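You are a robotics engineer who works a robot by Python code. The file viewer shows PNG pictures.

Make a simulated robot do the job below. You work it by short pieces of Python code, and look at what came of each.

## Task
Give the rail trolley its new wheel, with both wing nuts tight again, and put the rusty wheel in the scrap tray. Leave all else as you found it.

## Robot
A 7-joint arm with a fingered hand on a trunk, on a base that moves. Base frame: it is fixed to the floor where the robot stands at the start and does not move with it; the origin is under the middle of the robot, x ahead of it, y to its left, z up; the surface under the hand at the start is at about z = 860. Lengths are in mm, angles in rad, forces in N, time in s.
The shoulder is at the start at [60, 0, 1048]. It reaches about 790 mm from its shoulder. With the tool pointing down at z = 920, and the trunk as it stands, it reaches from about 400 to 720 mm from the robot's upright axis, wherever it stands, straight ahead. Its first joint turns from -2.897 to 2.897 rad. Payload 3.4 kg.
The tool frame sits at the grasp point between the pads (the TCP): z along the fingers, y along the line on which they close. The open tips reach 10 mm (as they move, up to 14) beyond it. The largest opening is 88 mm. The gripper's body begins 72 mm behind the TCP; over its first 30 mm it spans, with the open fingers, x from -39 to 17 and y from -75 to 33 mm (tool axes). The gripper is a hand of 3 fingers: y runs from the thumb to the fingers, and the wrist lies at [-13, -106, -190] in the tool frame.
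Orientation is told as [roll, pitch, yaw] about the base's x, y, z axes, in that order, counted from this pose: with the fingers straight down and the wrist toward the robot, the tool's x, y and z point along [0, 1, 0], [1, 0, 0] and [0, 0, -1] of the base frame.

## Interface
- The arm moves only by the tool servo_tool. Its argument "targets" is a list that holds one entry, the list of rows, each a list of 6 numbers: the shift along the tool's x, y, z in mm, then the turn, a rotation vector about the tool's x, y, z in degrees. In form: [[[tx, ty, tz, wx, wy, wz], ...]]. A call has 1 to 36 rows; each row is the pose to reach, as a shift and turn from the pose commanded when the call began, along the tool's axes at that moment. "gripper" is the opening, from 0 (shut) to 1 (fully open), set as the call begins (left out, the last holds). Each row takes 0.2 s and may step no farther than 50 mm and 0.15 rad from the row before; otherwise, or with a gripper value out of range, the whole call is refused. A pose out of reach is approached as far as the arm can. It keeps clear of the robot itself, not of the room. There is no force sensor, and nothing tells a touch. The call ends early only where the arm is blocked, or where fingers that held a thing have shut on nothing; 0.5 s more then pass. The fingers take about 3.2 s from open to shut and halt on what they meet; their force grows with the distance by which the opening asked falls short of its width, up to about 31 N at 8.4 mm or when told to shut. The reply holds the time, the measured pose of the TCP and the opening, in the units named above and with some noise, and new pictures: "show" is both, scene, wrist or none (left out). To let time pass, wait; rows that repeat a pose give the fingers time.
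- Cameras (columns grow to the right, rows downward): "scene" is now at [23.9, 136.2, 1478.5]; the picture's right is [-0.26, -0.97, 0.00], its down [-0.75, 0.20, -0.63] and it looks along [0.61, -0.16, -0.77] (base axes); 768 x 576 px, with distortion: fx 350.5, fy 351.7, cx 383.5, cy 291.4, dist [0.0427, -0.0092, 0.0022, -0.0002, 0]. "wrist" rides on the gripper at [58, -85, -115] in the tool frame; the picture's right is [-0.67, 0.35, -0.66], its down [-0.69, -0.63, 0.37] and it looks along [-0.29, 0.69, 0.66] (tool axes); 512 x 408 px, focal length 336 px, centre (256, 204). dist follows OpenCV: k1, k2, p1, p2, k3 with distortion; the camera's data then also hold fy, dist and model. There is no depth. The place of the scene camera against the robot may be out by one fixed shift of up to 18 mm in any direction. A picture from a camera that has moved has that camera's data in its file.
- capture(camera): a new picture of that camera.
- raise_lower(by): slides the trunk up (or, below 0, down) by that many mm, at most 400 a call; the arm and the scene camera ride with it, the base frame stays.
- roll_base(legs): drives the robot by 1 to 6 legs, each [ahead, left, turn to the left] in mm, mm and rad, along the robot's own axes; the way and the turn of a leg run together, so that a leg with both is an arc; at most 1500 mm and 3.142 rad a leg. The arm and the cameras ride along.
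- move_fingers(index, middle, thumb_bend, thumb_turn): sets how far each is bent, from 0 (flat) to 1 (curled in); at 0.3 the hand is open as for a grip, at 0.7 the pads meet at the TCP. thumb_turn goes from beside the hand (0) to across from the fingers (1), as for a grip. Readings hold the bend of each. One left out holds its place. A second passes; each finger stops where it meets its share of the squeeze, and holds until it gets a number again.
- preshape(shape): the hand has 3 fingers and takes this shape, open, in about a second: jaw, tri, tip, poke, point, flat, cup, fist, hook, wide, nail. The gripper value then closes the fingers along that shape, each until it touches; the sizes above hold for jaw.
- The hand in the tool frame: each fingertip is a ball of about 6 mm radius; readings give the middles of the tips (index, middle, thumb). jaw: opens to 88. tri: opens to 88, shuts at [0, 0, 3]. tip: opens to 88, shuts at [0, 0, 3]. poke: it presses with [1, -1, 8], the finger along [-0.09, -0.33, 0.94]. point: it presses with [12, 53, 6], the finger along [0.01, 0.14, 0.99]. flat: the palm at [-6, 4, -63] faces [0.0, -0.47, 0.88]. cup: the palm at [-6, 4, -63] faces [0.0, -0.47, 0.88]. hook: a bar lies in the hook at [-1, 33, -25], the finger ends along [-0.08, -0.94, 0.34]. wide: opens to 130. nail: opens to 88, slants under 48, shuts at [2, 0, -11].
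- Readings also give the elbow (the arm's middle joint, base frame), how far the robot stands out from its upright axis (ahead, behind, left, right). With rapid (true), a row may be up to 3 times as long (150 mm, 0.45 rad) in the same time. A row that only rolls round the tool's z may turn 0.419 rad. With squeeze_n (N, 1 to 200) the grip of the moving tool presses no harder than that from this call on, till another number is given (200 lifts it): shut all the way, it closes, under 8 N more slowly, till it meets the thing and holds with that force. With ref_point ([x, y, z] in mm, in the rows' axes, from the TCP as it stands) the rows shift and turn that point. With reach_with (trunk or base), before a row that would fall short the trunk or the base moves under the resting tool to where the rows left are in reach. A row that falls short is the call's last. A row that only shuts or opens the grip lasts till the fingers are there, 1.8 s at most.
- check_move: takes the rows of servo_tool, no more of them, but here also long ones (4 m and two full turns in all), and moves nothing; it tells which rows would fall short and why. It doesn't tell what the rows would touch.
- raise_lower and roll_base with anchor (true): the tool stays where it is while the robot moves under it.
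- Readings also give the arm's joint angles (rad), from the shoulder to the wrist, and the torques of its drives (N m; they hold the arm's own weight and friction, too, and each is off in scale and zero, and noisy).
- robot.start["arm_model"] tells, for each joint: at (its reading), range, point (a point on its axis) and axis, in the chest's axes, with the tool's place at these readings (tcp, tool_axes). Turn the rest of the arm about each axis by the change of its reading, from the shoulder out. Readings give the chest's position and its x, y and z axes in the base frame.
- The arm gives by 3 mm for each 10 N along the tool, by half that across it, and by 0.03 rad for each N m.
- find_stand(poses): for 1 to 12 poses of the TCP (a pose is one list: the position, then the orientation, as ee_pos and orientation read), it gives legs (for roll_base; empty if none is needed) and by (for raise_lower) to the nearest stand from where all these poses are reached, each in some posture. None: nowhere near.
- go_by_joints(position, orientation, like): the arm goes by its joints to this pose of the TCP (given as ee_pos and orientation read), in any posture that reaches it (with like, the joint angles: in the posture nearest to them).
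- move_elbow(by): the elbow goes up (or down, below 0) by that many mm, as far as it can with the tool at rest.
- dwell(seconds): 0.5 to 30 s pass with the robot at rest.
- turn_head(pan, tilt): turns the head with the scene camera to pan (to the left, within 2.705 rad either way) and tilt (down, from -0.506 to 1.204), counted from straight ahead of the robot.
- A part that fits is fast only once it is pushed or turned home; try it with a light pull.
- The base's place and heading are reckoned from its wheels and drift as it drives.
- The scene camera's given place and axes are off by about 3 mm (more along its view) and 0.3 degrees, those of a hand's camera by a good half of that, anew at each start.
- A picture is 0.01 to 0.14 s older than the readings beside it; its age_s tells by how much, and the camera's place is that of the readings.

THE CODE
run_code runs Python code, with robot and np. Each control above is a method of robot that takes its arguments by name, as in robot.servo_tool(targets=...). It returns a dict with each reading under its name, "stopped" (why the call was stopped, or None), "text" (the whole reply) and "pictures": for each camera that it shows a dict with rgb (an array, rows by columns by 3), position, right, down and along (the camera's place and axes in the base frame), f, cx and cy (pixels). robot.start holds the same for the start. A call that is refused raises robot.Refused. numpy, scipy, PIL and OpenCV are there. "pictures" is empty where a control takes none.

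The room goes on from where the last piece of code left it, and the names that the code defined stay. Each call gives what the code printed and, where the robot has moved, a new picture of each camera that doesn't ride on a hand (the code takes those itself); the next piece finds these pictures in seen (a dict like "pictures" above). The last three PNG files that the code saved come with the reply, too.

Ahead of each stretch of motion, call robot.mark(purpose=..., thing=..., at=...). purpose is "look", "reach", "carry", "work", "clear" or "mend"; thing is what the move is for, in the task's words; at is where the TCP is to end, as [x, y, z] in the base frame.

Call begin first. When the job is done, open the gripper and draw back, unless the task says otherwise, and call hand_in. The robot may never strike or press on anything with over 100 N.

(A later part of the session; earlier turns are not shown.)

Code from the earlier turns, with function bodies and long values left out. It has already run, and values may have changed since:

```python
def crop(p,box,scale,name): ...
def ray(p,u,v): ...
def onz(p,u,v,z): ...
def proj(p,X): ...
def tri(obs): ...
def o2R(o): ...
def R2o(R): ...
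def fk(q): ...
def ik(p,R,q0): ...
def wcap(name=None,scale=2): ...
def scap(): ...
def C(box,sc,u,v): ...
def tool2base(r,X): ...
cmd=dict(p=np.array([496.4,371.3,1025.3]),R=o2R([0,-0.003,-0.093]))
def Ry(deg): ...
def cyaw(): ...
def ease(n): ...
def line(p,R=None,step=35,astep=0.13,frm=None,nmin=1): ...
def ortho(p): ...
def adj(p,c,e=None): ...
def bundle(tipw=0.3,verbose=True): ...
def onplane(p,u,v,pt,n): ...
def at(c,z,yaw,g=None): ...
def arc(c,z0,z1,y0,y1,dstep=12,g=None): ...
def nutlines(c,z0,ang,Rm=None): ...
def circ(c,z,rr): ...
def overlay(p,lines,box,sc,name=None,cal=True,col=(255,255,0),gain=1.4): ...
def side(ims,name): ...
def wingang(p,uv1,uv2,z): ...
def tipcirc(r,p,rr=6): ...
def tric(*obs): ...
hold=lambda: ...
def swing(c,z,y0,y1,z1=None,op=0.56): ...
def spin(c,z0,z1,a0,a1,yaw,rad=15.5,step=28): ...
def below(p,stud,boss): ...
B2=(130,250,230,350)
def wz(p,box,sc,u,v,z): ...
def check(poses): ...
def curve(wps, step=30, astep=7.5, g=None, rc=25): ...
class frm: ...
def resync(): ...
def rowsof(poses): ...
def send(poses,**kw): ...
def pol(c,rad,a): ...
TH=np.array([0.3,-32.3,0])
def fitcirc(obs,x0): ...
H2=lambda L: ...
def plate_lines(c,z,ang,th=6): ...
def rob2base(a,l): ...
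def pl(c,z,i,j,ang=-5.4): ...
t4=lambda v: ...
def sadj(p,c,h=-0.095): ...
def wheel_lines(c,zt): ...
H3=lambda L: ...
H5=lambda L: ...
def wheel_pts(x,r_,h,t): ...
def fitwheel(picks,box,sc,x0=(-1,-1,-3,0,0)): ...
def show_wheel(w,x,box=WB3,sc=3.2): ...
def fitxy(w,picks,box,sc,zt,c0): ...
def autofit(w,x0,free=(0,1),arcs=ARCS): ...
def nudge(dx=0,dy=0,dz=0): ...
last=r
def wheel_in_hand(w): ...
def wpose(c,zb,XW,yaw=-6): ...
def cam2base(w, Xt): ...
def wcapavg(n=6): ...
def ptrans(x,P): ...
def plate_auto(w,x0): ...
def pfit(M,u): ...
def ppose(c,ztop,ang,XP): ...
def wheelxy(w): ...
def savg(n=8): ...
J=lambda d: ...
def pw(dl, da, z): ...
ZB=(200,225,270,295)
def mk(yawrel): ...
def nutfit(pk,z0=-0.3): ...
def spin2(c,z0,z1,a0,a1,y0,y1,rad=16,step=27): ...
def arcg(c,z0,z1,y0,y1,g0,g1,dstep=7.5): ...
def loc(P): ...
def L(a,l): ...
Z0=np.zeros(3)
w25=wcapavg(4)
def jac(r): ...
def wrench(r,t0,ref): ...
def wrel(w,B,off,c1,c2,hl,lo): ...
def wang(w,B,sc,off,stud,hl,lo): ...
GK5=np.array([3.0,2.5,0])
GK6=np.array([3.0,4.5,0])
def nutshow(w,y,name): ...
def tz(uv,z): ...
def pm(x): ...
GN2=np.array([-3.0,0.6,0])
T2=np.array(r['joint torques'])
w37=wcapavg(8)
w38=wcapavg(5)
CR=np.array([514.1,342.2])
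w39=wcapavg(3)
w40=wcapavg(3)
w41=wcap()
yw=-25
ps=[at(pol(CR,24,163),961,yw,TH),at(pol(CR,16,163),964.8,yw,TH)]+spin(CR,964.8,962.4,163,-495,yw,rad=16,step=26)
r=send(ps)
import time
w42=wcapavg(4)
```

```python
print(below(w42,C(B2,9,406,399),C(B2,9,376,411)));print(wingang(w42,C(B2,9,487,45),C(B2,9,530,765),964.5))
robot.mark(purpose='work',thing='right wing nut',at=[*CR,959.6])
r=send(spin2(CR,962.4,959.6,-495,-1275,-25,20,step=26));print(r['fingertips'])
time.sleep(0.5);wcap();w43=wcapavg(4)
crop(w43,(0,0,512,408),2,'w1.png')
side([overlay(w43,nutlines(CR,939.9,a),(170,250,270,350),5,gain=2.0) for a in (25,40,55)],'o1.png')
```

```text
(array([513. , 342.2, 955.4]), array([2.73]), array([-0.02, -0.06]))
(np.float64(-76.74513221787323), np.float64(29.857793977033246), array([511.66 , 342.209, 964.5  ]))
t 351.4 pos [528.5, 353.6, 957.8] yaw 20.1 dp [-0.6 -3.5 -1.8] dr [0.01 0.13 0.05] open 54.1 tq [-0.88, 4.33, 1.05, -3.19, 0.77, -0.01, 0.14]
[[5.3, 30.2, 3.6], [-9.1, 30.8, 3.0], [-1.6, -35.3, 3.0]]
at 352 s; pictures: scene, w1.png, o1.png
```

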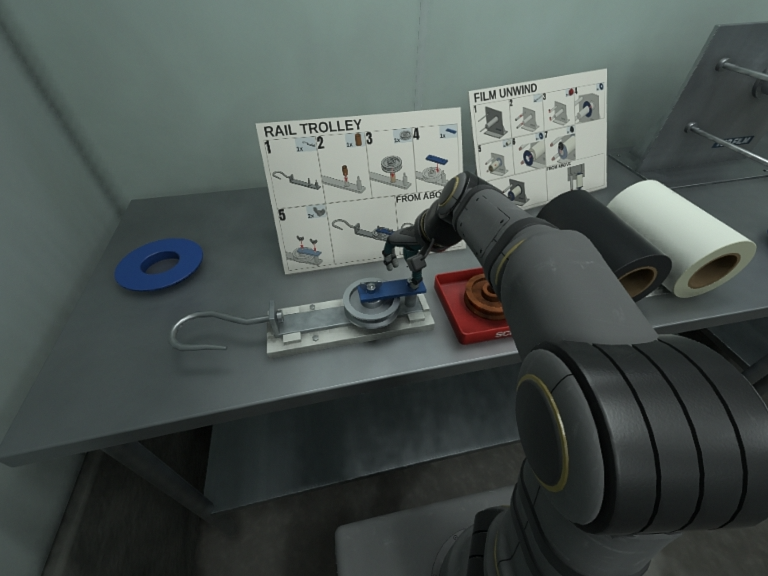

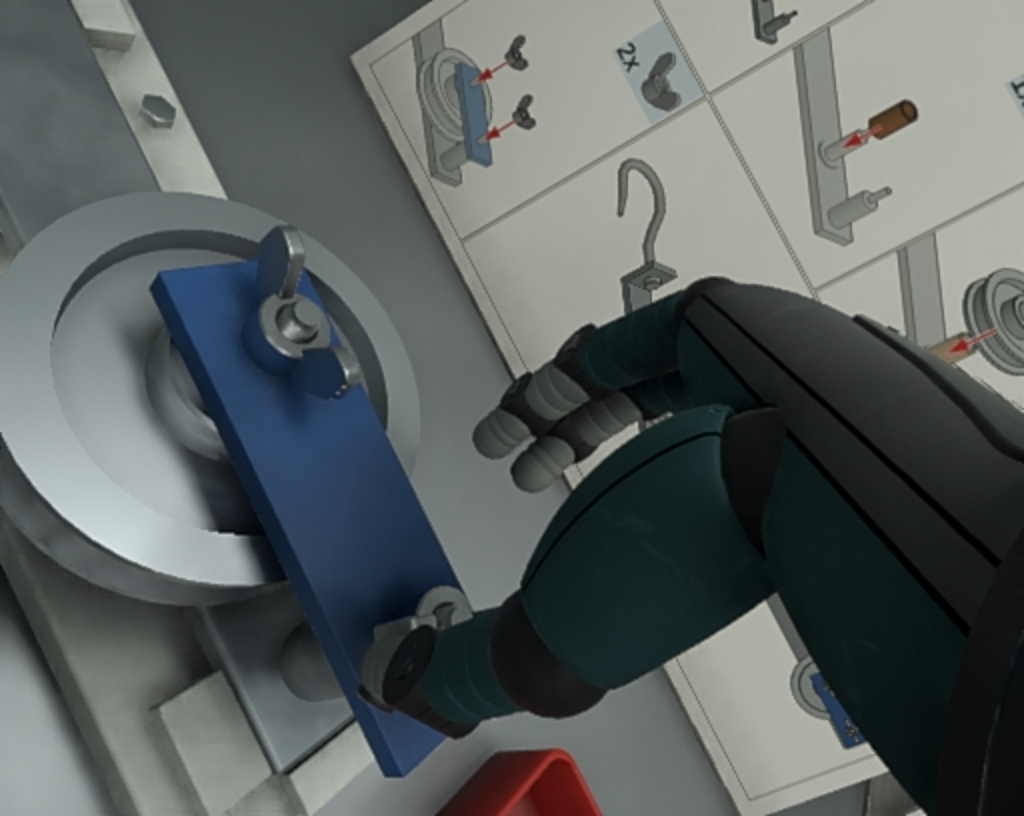

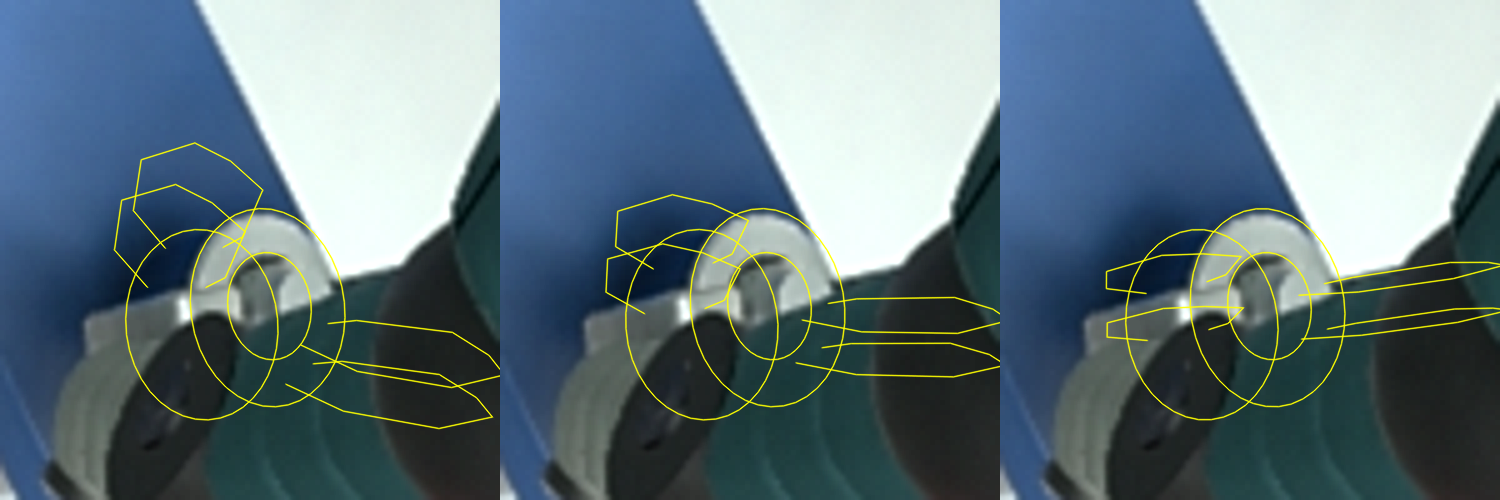

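```python
CR=np.array([513.8,342.2])
robot.mark(purpose='reach',thing='right wing nut',at=list(at(CR,956.5,70,GK5)[0]))
g0=cmd['R'].T@(np.r_[CR,cmd['p'][2]]-cmd['p']);print(g0)
g1=np.array([3.0,-8.0,0])
ps=[at(CR,959.4,22,(g0+g1)/2),at(CR,959.2,27,g1)]+[at(CR,959.2+(956.5-959.2)*t,27+43*t,g1+(GK5-g1)*t) for t in (0.16,0.33,0.5,0.66,0.82,0.94,1)]
r=send(ps);T3=np.array(r['joint torques'])
w44=wcapavg(5)
r=robot.move_fingers(index=0.47,middle=0.58,thumb_bend=0.6,thumb_turn=0.82);print(r['fingertips'],r['bend'])
overlay(w44,[],(165,205,295,305),8,'o.png',gain=2.0)
side([overlay(w44,nutlines(CR,939.8,a),(185,215,275,295),5,gain=2.0) for a in (55,62,69)],'o1.png')
```

```text
[ -8.775 -19.475   0.   ]
t 354.1 pos [515.5, 339.4, 956.0] yaw 70.0 dp [-0.3  0.6 -0.5] dr [-0.11 -0.14  0.02] open 48.7 tq [0.62, 10.02, -2.08, -2.88, 0.47, 0.09, -0.02]
[[5.0, 31.1, 3.1], [-8.7, 20.1, 3.4], [11.6, -19.2, 2.8]] [0.47, 0.57, 0.57, 0.93]
at 355 s; pictures: scene, o.png, o1.png
```

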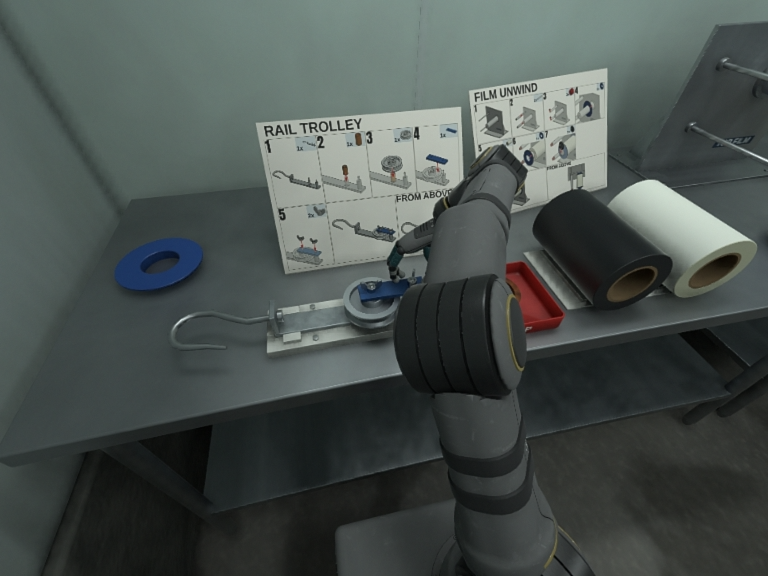

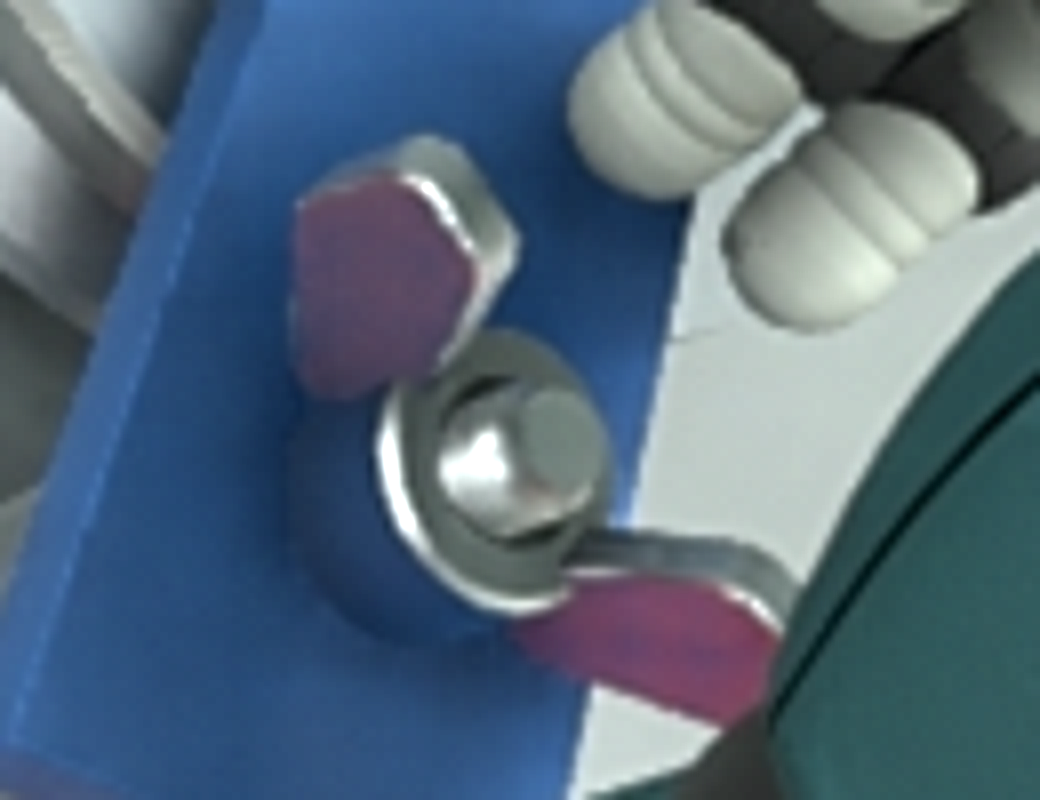

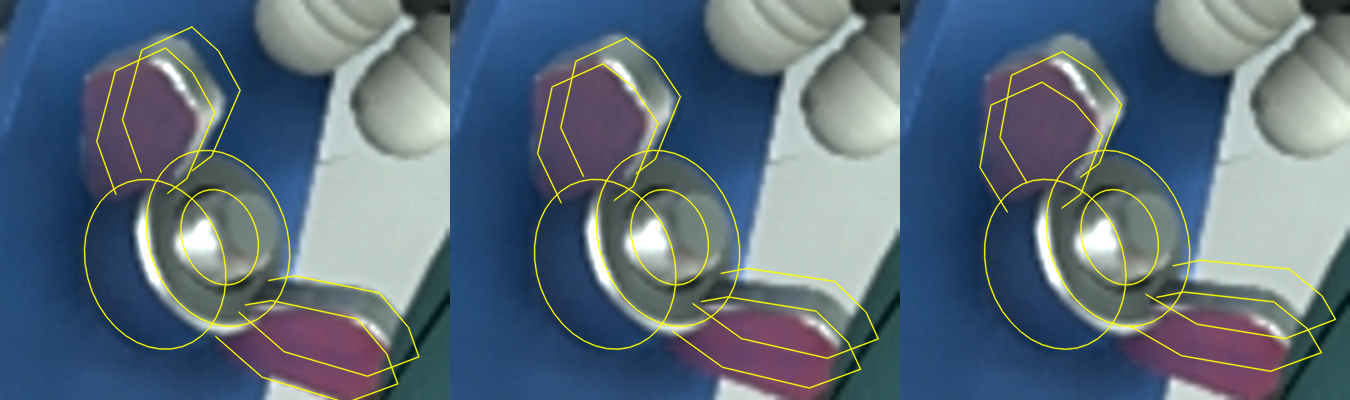

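```python
BW=(165,205,295,305)
wang(w44,BW,8,0,(562,438),(405,178),(298,208));print(below(w44,C(BW,8,562,438),C(BW,8,505,462)))
w45=wcapavg(3)
side([overlay(w,[],(140,200,300,360),4.5,gain=1.8) for w in (w25,w45)],'o1.png')
```

```text
[513.5 341.9 955.4] [np.float64(68.1), np.float64(18.8), np.float64(66.19999999999999), np.float64(20.1)]
(array([513.5, 341.9, 955.4]), array([5.49]), array([-0.02, -0.05]))
at 355 s; pictures: o1.png
```

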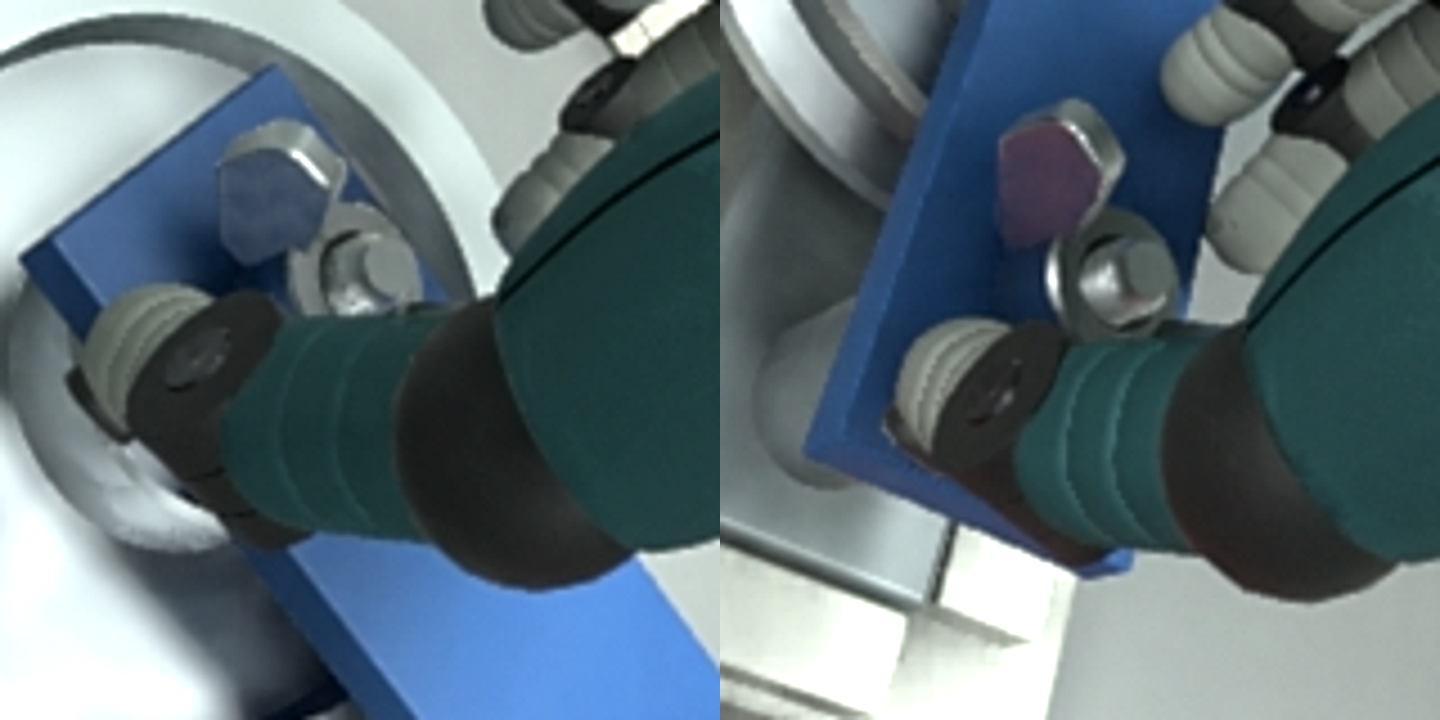

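```python
r=robot.move_fingers(thumb_bend=0.62,thumb_turn=0.79);print(r['fingertips'],r['bend']);print(r['text'])
```

```text
[[5.0, 31.1, 3.1], [-8.7, 20.1, 3.4], [14.1, -16.7, 3.0]] [0.47, 0.57, 0.63, 0.91]
time_s: 356.5
ee_pos: [515.5, 339.4, 955.9]
orientation: [-0.003, 0.001, 1.221]
opening: 34.0
shape: fingers
bend: [0.47, 0.57, 0.63, 0.91]
fingertips: [[5.0, 31.1, 3.1], [-8.7, 20.1, 3.4], [14.1, -16.7, 3.0]]
joint angles: [2.602, -0.522, 2.044, 1.491, 1.073, 1.639, -1.93]
joint torques: [0.15, 10.56, -2.49, -2.75, 0.38, 0.05, 0.01]
elbow: [242.4, 417.6, 1164.9]
trunk travel left (down, up): [-420.0, 170.0]
robot x, y, heading: [39.6, 394.7, -0.108]
stands out: [528.0, 245.0, 263.0, 262.0]
chest position: [36.8, 394.8, 945.7]
chest axes: [[0.9944, -0.106, 0.0002], [0.106, 0.9944, -0.0005], [-0.0001, 0.0005, 1.0]]
head pan, tilt: [-0.201, 0.799]
at 357 s; pictures: scene
```

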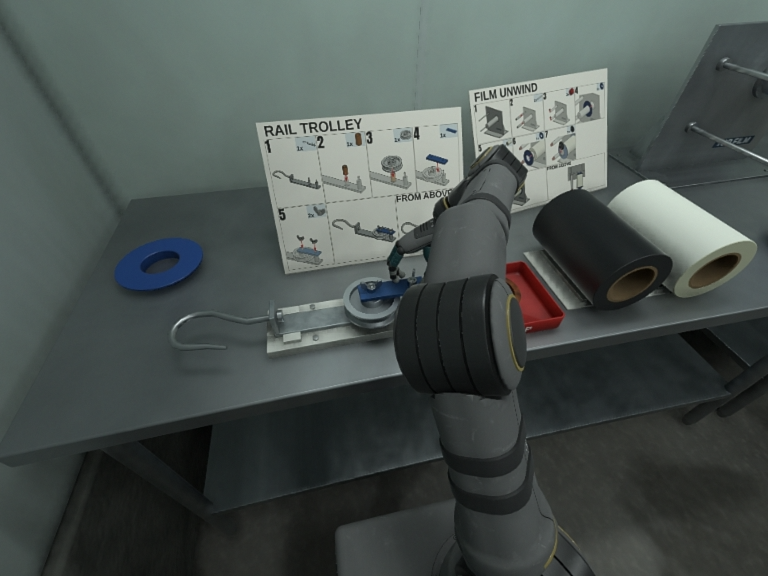

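```python
r=send([at(CR,956.5,69,GK5)],squeeze_n=200);print(r['fingertips'],r['bend']);T3=(T3+np.array(r['joint torques']))/2
if r['fingertips'][2][0]<18:
    r=robot.move_fingers(middle=0.61,thumb_bend=0.64,thumb_turn=0.80);print(r['fingertips'],r['bend'])
print(robot.check_move(targets=[rowsof(arcg(CR,956.5,955,69,25,GK5,GK6,dstep=5))])['text'])
```

```text
t 357.3 pos [516.0, 337.7, 957.2] yaw 68.8 dp [ 0.3 -1.1  0.7] dr [-0.09 -0.09 -0.25] open 36.4 tq [-0.16, 11.03, -2.54, -2.58, 0.42, 0.01, 0.03]
[[5.0, 31.1, 3.1], [-8.7, 20.1, 3.4], [23.6, -16.8, 1.3]] [0.47, 0.57, 0.63, 0.83]
every row is in reach
fingertips at the last pose, as now bent (base frame): [[537.0, 355.0, 952.0], [533.0, 338.0, 952.0], [486.0, 351.0, 954.0]]
at 357 s; pictures: scene
```

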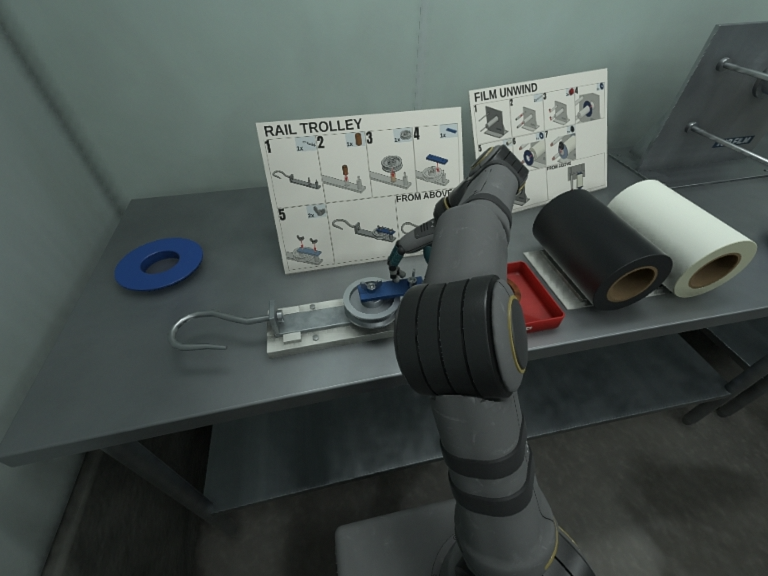

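```python
robot.mark(purpose='work',thing='right wing nut',at=list(at(CR,955,25,GK6)[0]))
r=robot.move_fingers(middle=0.84,thumb_bend=0.82,thumb_turn=0.825);print(r['fingertips'],r['bend'],r['ee_pos'],r['joint torques']);W=wrench(r,T3,[*CR,955])[0];print(W)
w46=wcapavg(3)
overlay(w46,[],(145,195,275,305),7,'o.png',gain=2.0)
side([overlay(w46,nutlines(CR+[-0.4,-0.2],939.8,a),(185,205,275,295),5,gain=2.0) for a in (30,40,50)],'o1.png')
```

```text
[[5.0, 31.1, 3.1], [-8.7, 1.6, -4.8], [17.6, 9.3, -5.8]] [0.47, 0.74, 0.79, 0.93] [517.4, 337.7, 951.9] [-0.19, 14.55, -2.72, -4.25, 2.14, 0.37, 0.3]
[ 1.38  2.65  7.76  0.11 -0.09 -0.32]
at 359 s; pictures: scene, o.png, o1.png
```

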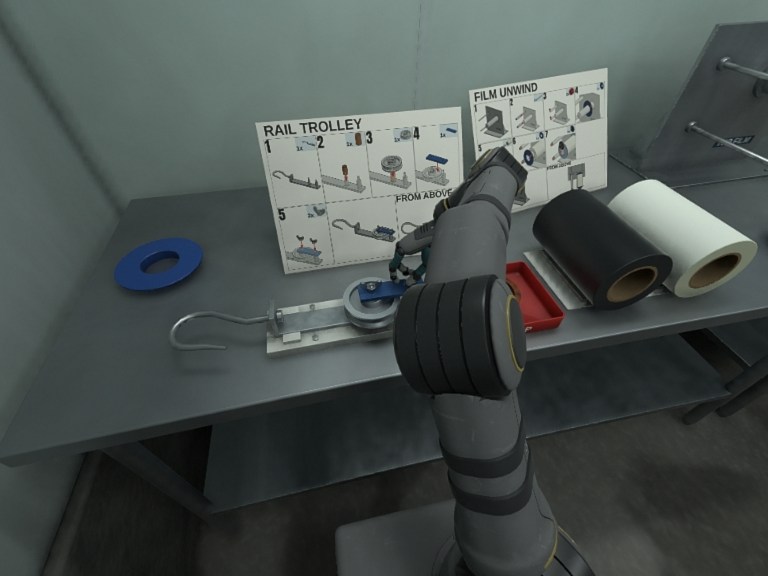

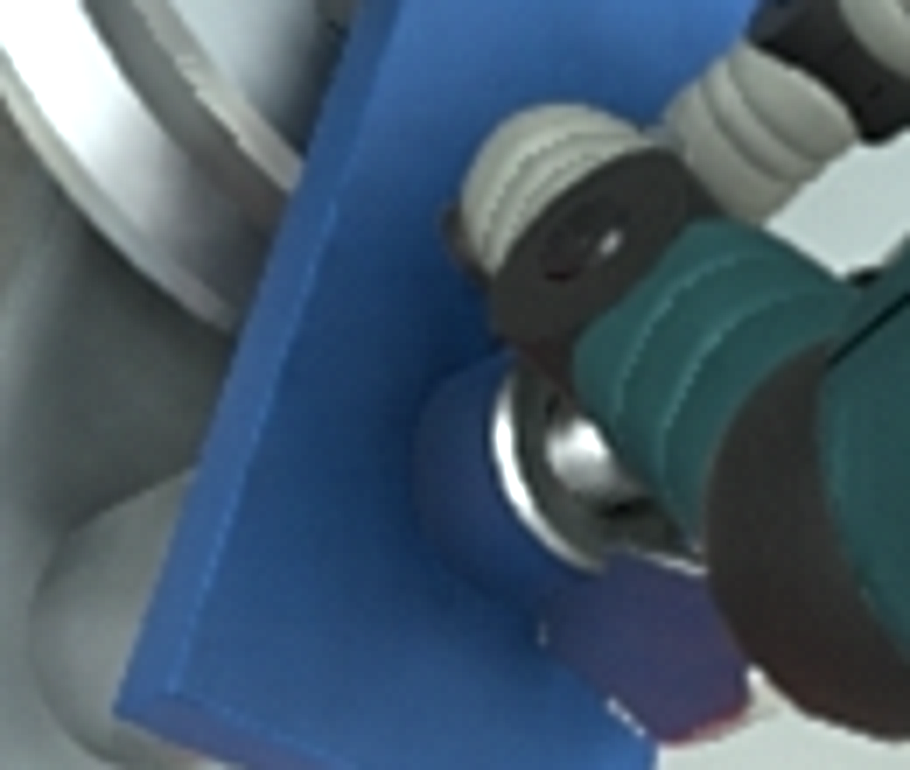

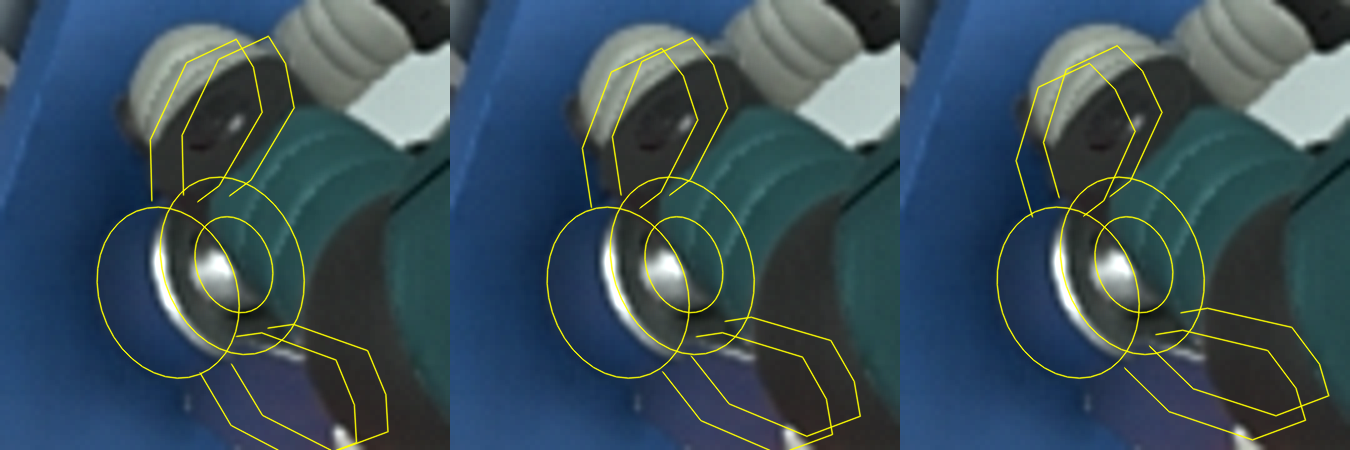

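```python
r=robot.move_fingers(middle=0.6,thumb_bend=0.63);print(r['fingertips'],r['bend'])
r=send(arcg(CR,956.5,956.0,69,24,GK5,GK5));T3=np.array(r['joint torques']);print(r['fingertips'])
w47=wcapavg(5)
overlay(w47,[],BW,8,'o.png',gain=2.0)
side([overlay(w47,nutlines(CR+[-0.4,-0.2],939.8,a),(185,205,275,295),5,gain=2.0) for a in (10,17,24)],'o1.png')
```

```text
[[5.0, 31.1, 3.1], [-8.9, 17.0, 3.7], [20.1, -16.1, 1.9]] [0.47, 0.6, 0.63, 0.86]
t 361.9 pos [512.5, 338.7, 955.8] yaw 24.1 dp [-0.2  0.3 -0.2] dr [-0.04  0.23  0.06] open 34.4 tq [-0.09, 2.78, -2.1, -2.94, 0.45, -0.23, 0.02]
[[5.0, 31.1, 3.1], [-9.3, 17.2, 3.5], [18.9, -16.5, 2.1]]
at 362 s; pictures: scene, o.png, o1.png
```

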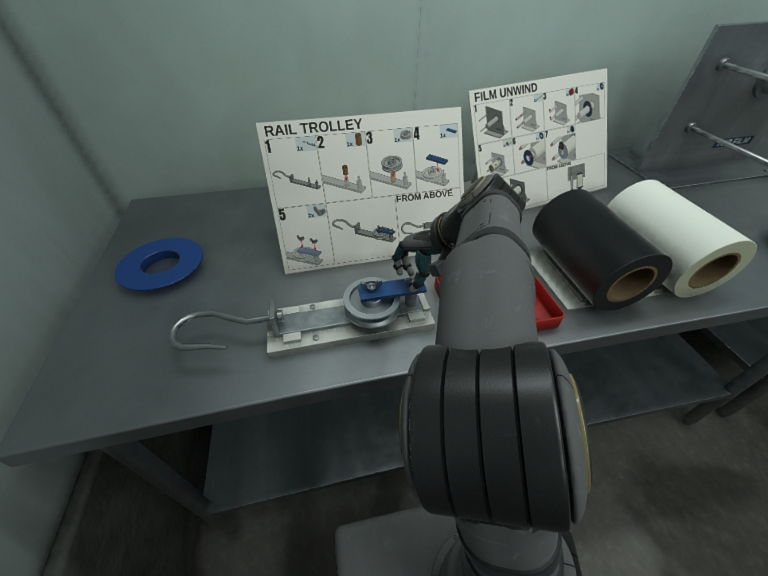

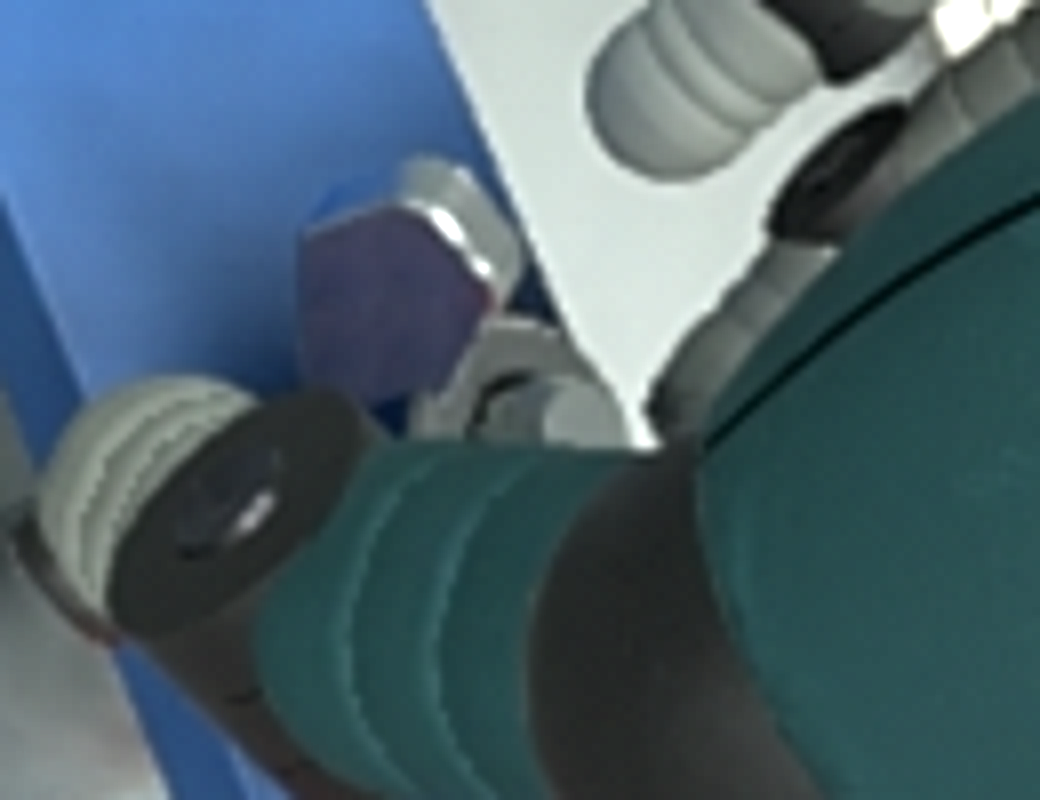

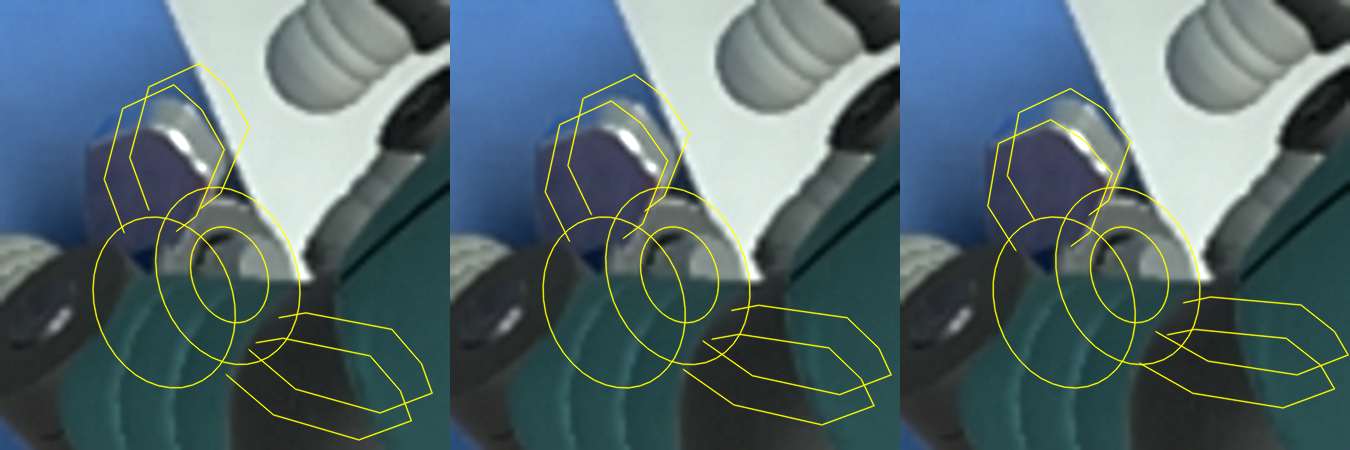

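```python
wang(w47,BW,8,0,(582,428),(420,205),(301,238))
robot.mark(purpose='work',thing='right wing nut',at=list(at(CR,954.5,-24,GK6)[0]))
r=robot.move_fingers(middle=0.86,thumb_bend=0.82);print(r['fingertips'],r['bend'],r['ee_pos'],r['joint torques']);W=wrench(r,T3,[*CR,955])[0];print(W)
w48=wcap()
if abs(W[0])<6.5 and r['fingertips'][1][1]>1:
    r=send(arcg(CR,956.0,954.3,24,-24,GK5,GK6,dstep=5));print(r['fingertips'],r['bend'])
    print(wrench(r,np.array([0.1,0.7,-1.6,-3.1,-0.15,-0.2,0.0]),[*CR,955]))
w49=wcapavg(4)
side([overlay(w,[],(155,205,255,305),7,gain=2.0) for w in (w48,w49)],'o.png')
side([overlay(w49,nutlines(CR+[-0.4,-0.2],939.8,a),(180,205,270,295),5,gain=2.0) for a in (-10,-3,4)],'o1.png')
```

```text
[512.8 341.4 955.4] [np.float64(28.900000000000006), np.float64(17.8), np.float64(28.299999999999997), np.float64(19.4)]
[[5.0, 31.1, 3.1], [-8.8, 7.1, 0.0], [18.8, -0.1, -1.9]] [0.47, 0.71, 0.75, 0.91] [512.9, 337.1, 954.7] [-0.48, 4.11, -1.26, -4.6, 1.89, -0.13, 0.48]
[ 1.78  3.75  4.44  0.07 -0.03 -0.37]
t 366.0 pos [508.5, 341.7, 956.0] yaw -22.6 dp [0.  0.4 1.7] dr [-0.11 -0.26  1.43] open 23.7 tq [0.73, 5.34, -3.55, -1.78, 0.29, -0.4, 0.56]
[[5.0, 31.1, 3.1], [-6.8, 13.6, 1.6], [18.1, -5.4, -0.3]] [0.47, 0.64, 0.74, 0.93]
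(array([-0.5 , -0.88,  0.08,  0.21, -0.12, -0.62]), array([0.7 , 0.37, 0.72, 0.06, 0.06, 0.06]), array([ 0.38, -4.4 ,  1.19, -0.61, -0.36,  0.01,  0.05,  0.21, -0.12]))
at 366 s; pictures: scene, o.png, o1.png
```

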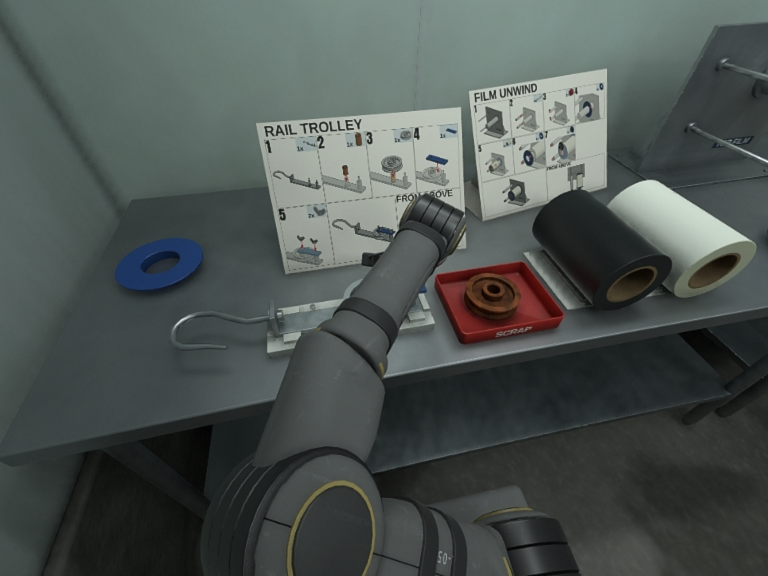

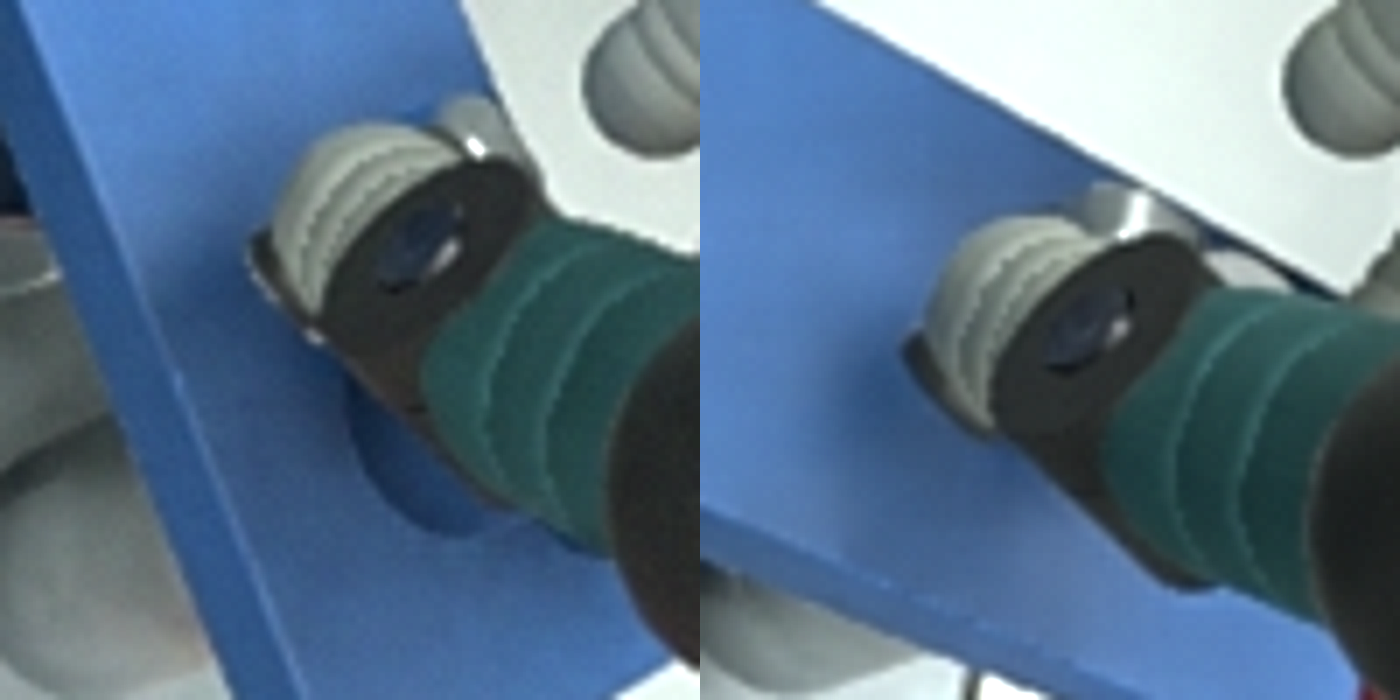

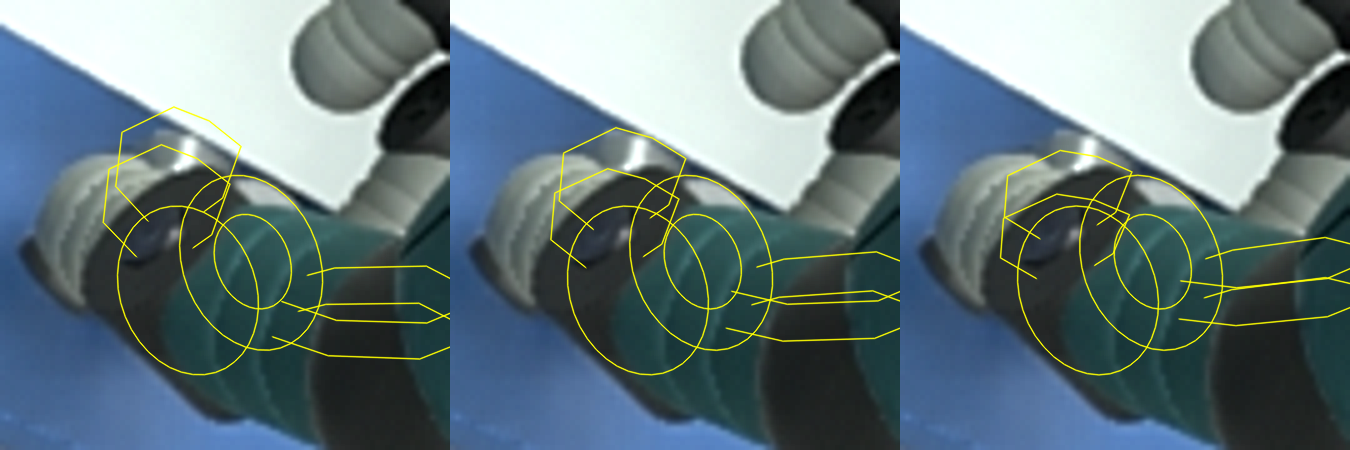

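```python
print(last['elbow'],last['joint angles'])
r=send(arcg(CR,954.3,954.3,-24,-37,GK6,np.array([3.0,4.8,0]),dstep=4));print(r['fingertips'],r['bend'])
robot.mark(purpose='clear',thing='right wing nut',at=[*CR,1000])
r=robot.move_fingers(middle=0.55,thumb_bend=0.55);print(r['fingertips'],r['bend'],r['joint torques'])
print(wrench(last,np.array(r['joint torques']),[*CR,955])[0])
w50=wcapavg(5)
overlay(w50,[],BW,8,'o.png',gain=2.0);crop(w50,(0,0,512,408),2,'w1.png')
```

```text
[161.9, 563.1, 1127.2] [1.644, -0.845, 1.192, 2.007, 1.033, 0.939, -0.443]
t 367.4 pos [507.6, 343.7, 955.6] yaw -35.7 dp [-0.6  1.   1.3] dr [-0.15 -0.6   1.31] open 24.7 tq [1.08, 6.5, -3.86, -0.94, -0.43, -0.05, 0.55]
[[5.0, 31.1, 3.1], [-6.8, 15.8, 4.0], [15.4, -7.0, 0.5]] [0.47, 0.61, 0.71, 0.99]
[[5.0, 31.1, 3.1], [-9.4, 22.6, 3.2], [19.3, -24.4, 1.7]] [0.47, 0.55, 0.54, 0.86] [0.06, 7.47, -5.07, -1.93, 0.03, -0.44, -0.01]
[-0.93  0.52 -2.33 -0.08  0.07 -0.8 ]
at 369 s; pictures: scene, o.png, w1.png
```

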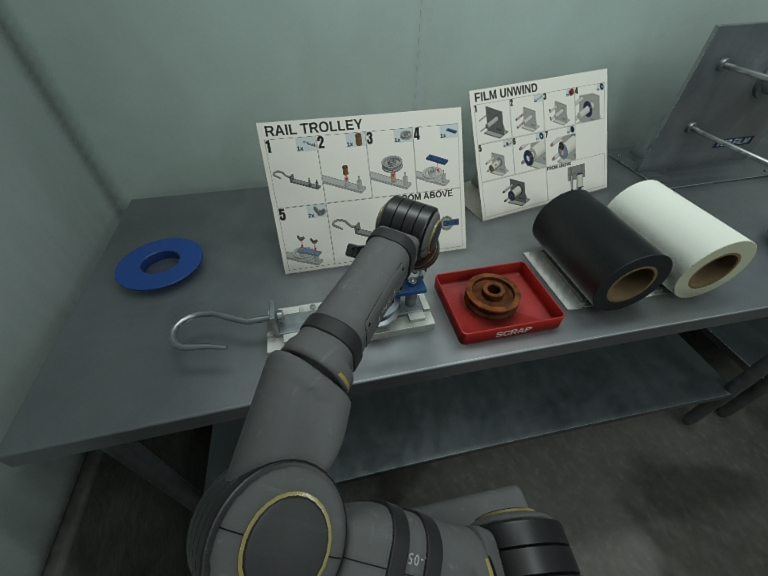

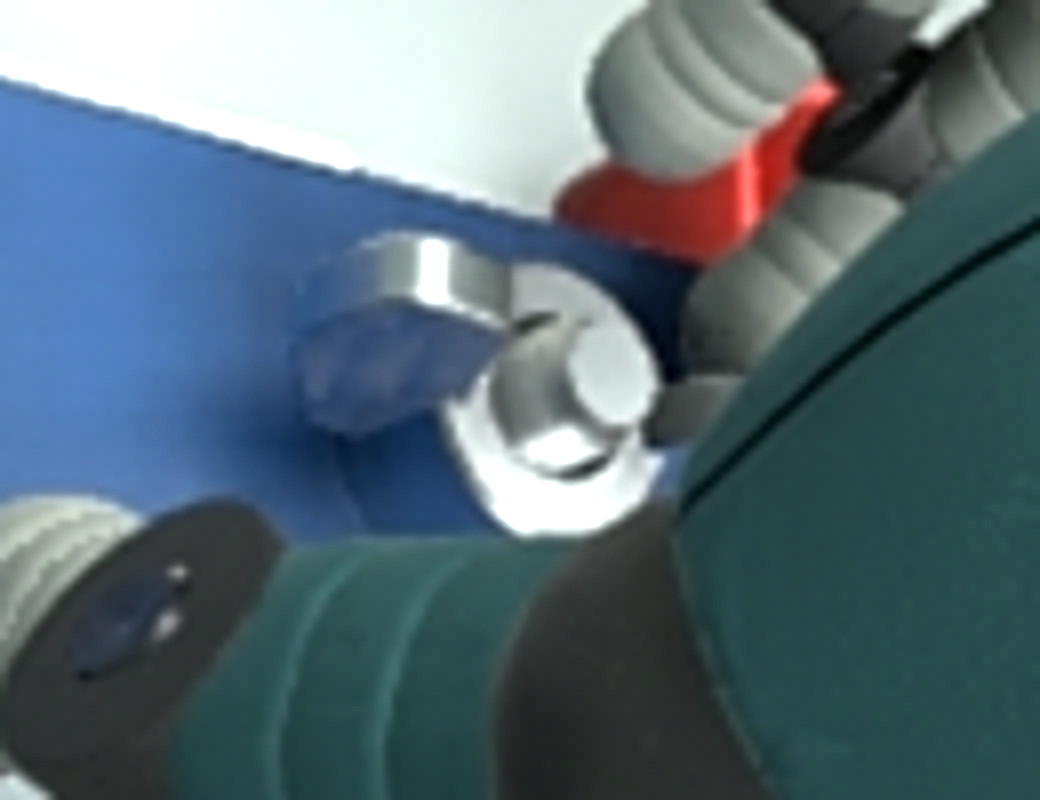

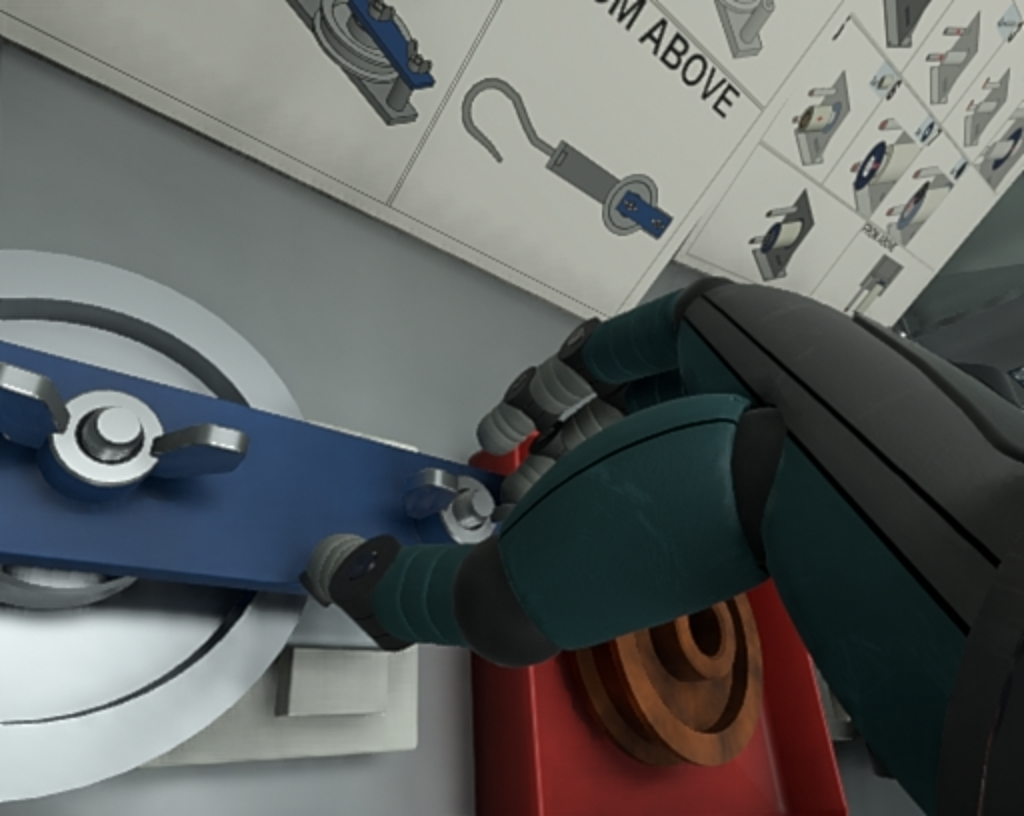

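```python
wang(w50,BW,8,0,(613,378),(430,298),(290,338));print(below(w50,C(BW,8,613,378),C(BW,8,555,397)))
print(wingang(w50,(10,190),(112,218),962.2))
ps=curve([(*cmd['p'][:2],1000,-35),(465,270,1060,-15)],g=Z0,rc=25)
print(len(ps),robot.check_move(targets=[rowsof(ps)])['text'])
```

```text
[513.6 340.2 955.4] [np.float64(-3.5999999999999943), np.float64(17.6), np.float64(-4.299999999999997), np.float64(20.1)]
(array([513.6, 340.2, 955.4]), array([5.24]), array([0.28, 0.65]))
(np.float64(-8.283249534912585), np.float64(29.077278425084277), array([520.629, 415.817, 962.2  ]))
7 every row is in reach
fingertips at the last pose, as now bent (base frame): [[496.0, 267.0, 1057.0], [485.0, 255.0, 1056.0], [446.0, 296.0, 1058.0]]
at 369 s; pictures: scene
```

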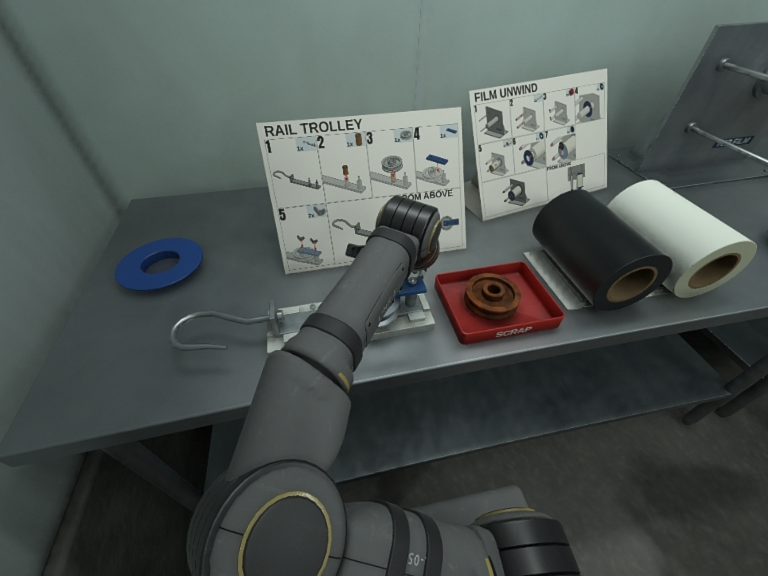

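```python
robot.mark(purpose='clear',thing='rail trolley',at=[465,280,1060])
ps=curve([(*cmd['p'][:2],1000,-35),(465,280,1060,10)],g=Z0,rc=25,step=22)
r=send(ps,gripper=1.0);print(r['text'])
time.sleep(0.3)
w51=wcapavg(5);crop(w51,(0,0,512,408),2,'w1.png')
s6=savg();crop(s6,(140,230,580,380),3.4,'s1.png')
```

```text
t 372.0 pos [467.0, 280.4, 1059.8] yaw 9.9 dp [ 2.   0.4 -0.2] dr [-0.19 -0.27 -0.09] open 81.7 tq [-0.03, 0.04, -1.8, -3.31, 0.39, -0.23, 0.03]
time_s: 372.0
ee_pos: [467.0, 280.4, 1059.8]
orientation: [-0.004, -0.004, 0.173]
opening: 81.7
shape: jaw
bend: [0.3, 0.3, 0.35, 0.97]
fingertips: [[5.2, 47.7, 2.1], [-8.5, 50.1, 2.4], [0.9, -50.7, 1.1]]
joint angles: [1.639, -0.38, 0.974, 1.721, 0.855, 1.272, -1.025]
joint torques: [-0.03, 0.04, -1.8, -3.31, 0.39, -0.23, 0.03]
elbow: [138.0, 459.0, 1194.4]
joints allow a turn about the tool's z of: [2.443, -1.571]
trunk travel left (down, up): [-420.0, 170.0]
robot x, y, heading: [39.6, 394.7, -0.108]
stands out: [504.0, 245.0, 263.0, 262.0]
chest position: [35.9, 393.9, 947.4]
chest axes: [[0.9944, -0.106, 0.0005], [0.106, 0.9944, -0.0006], [-0.0004, 0.0006, 1.0]]
head pan, tilt: [-0.201, 0.799]
at 377 s; pictures: scene, w1.png, s1.png
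```

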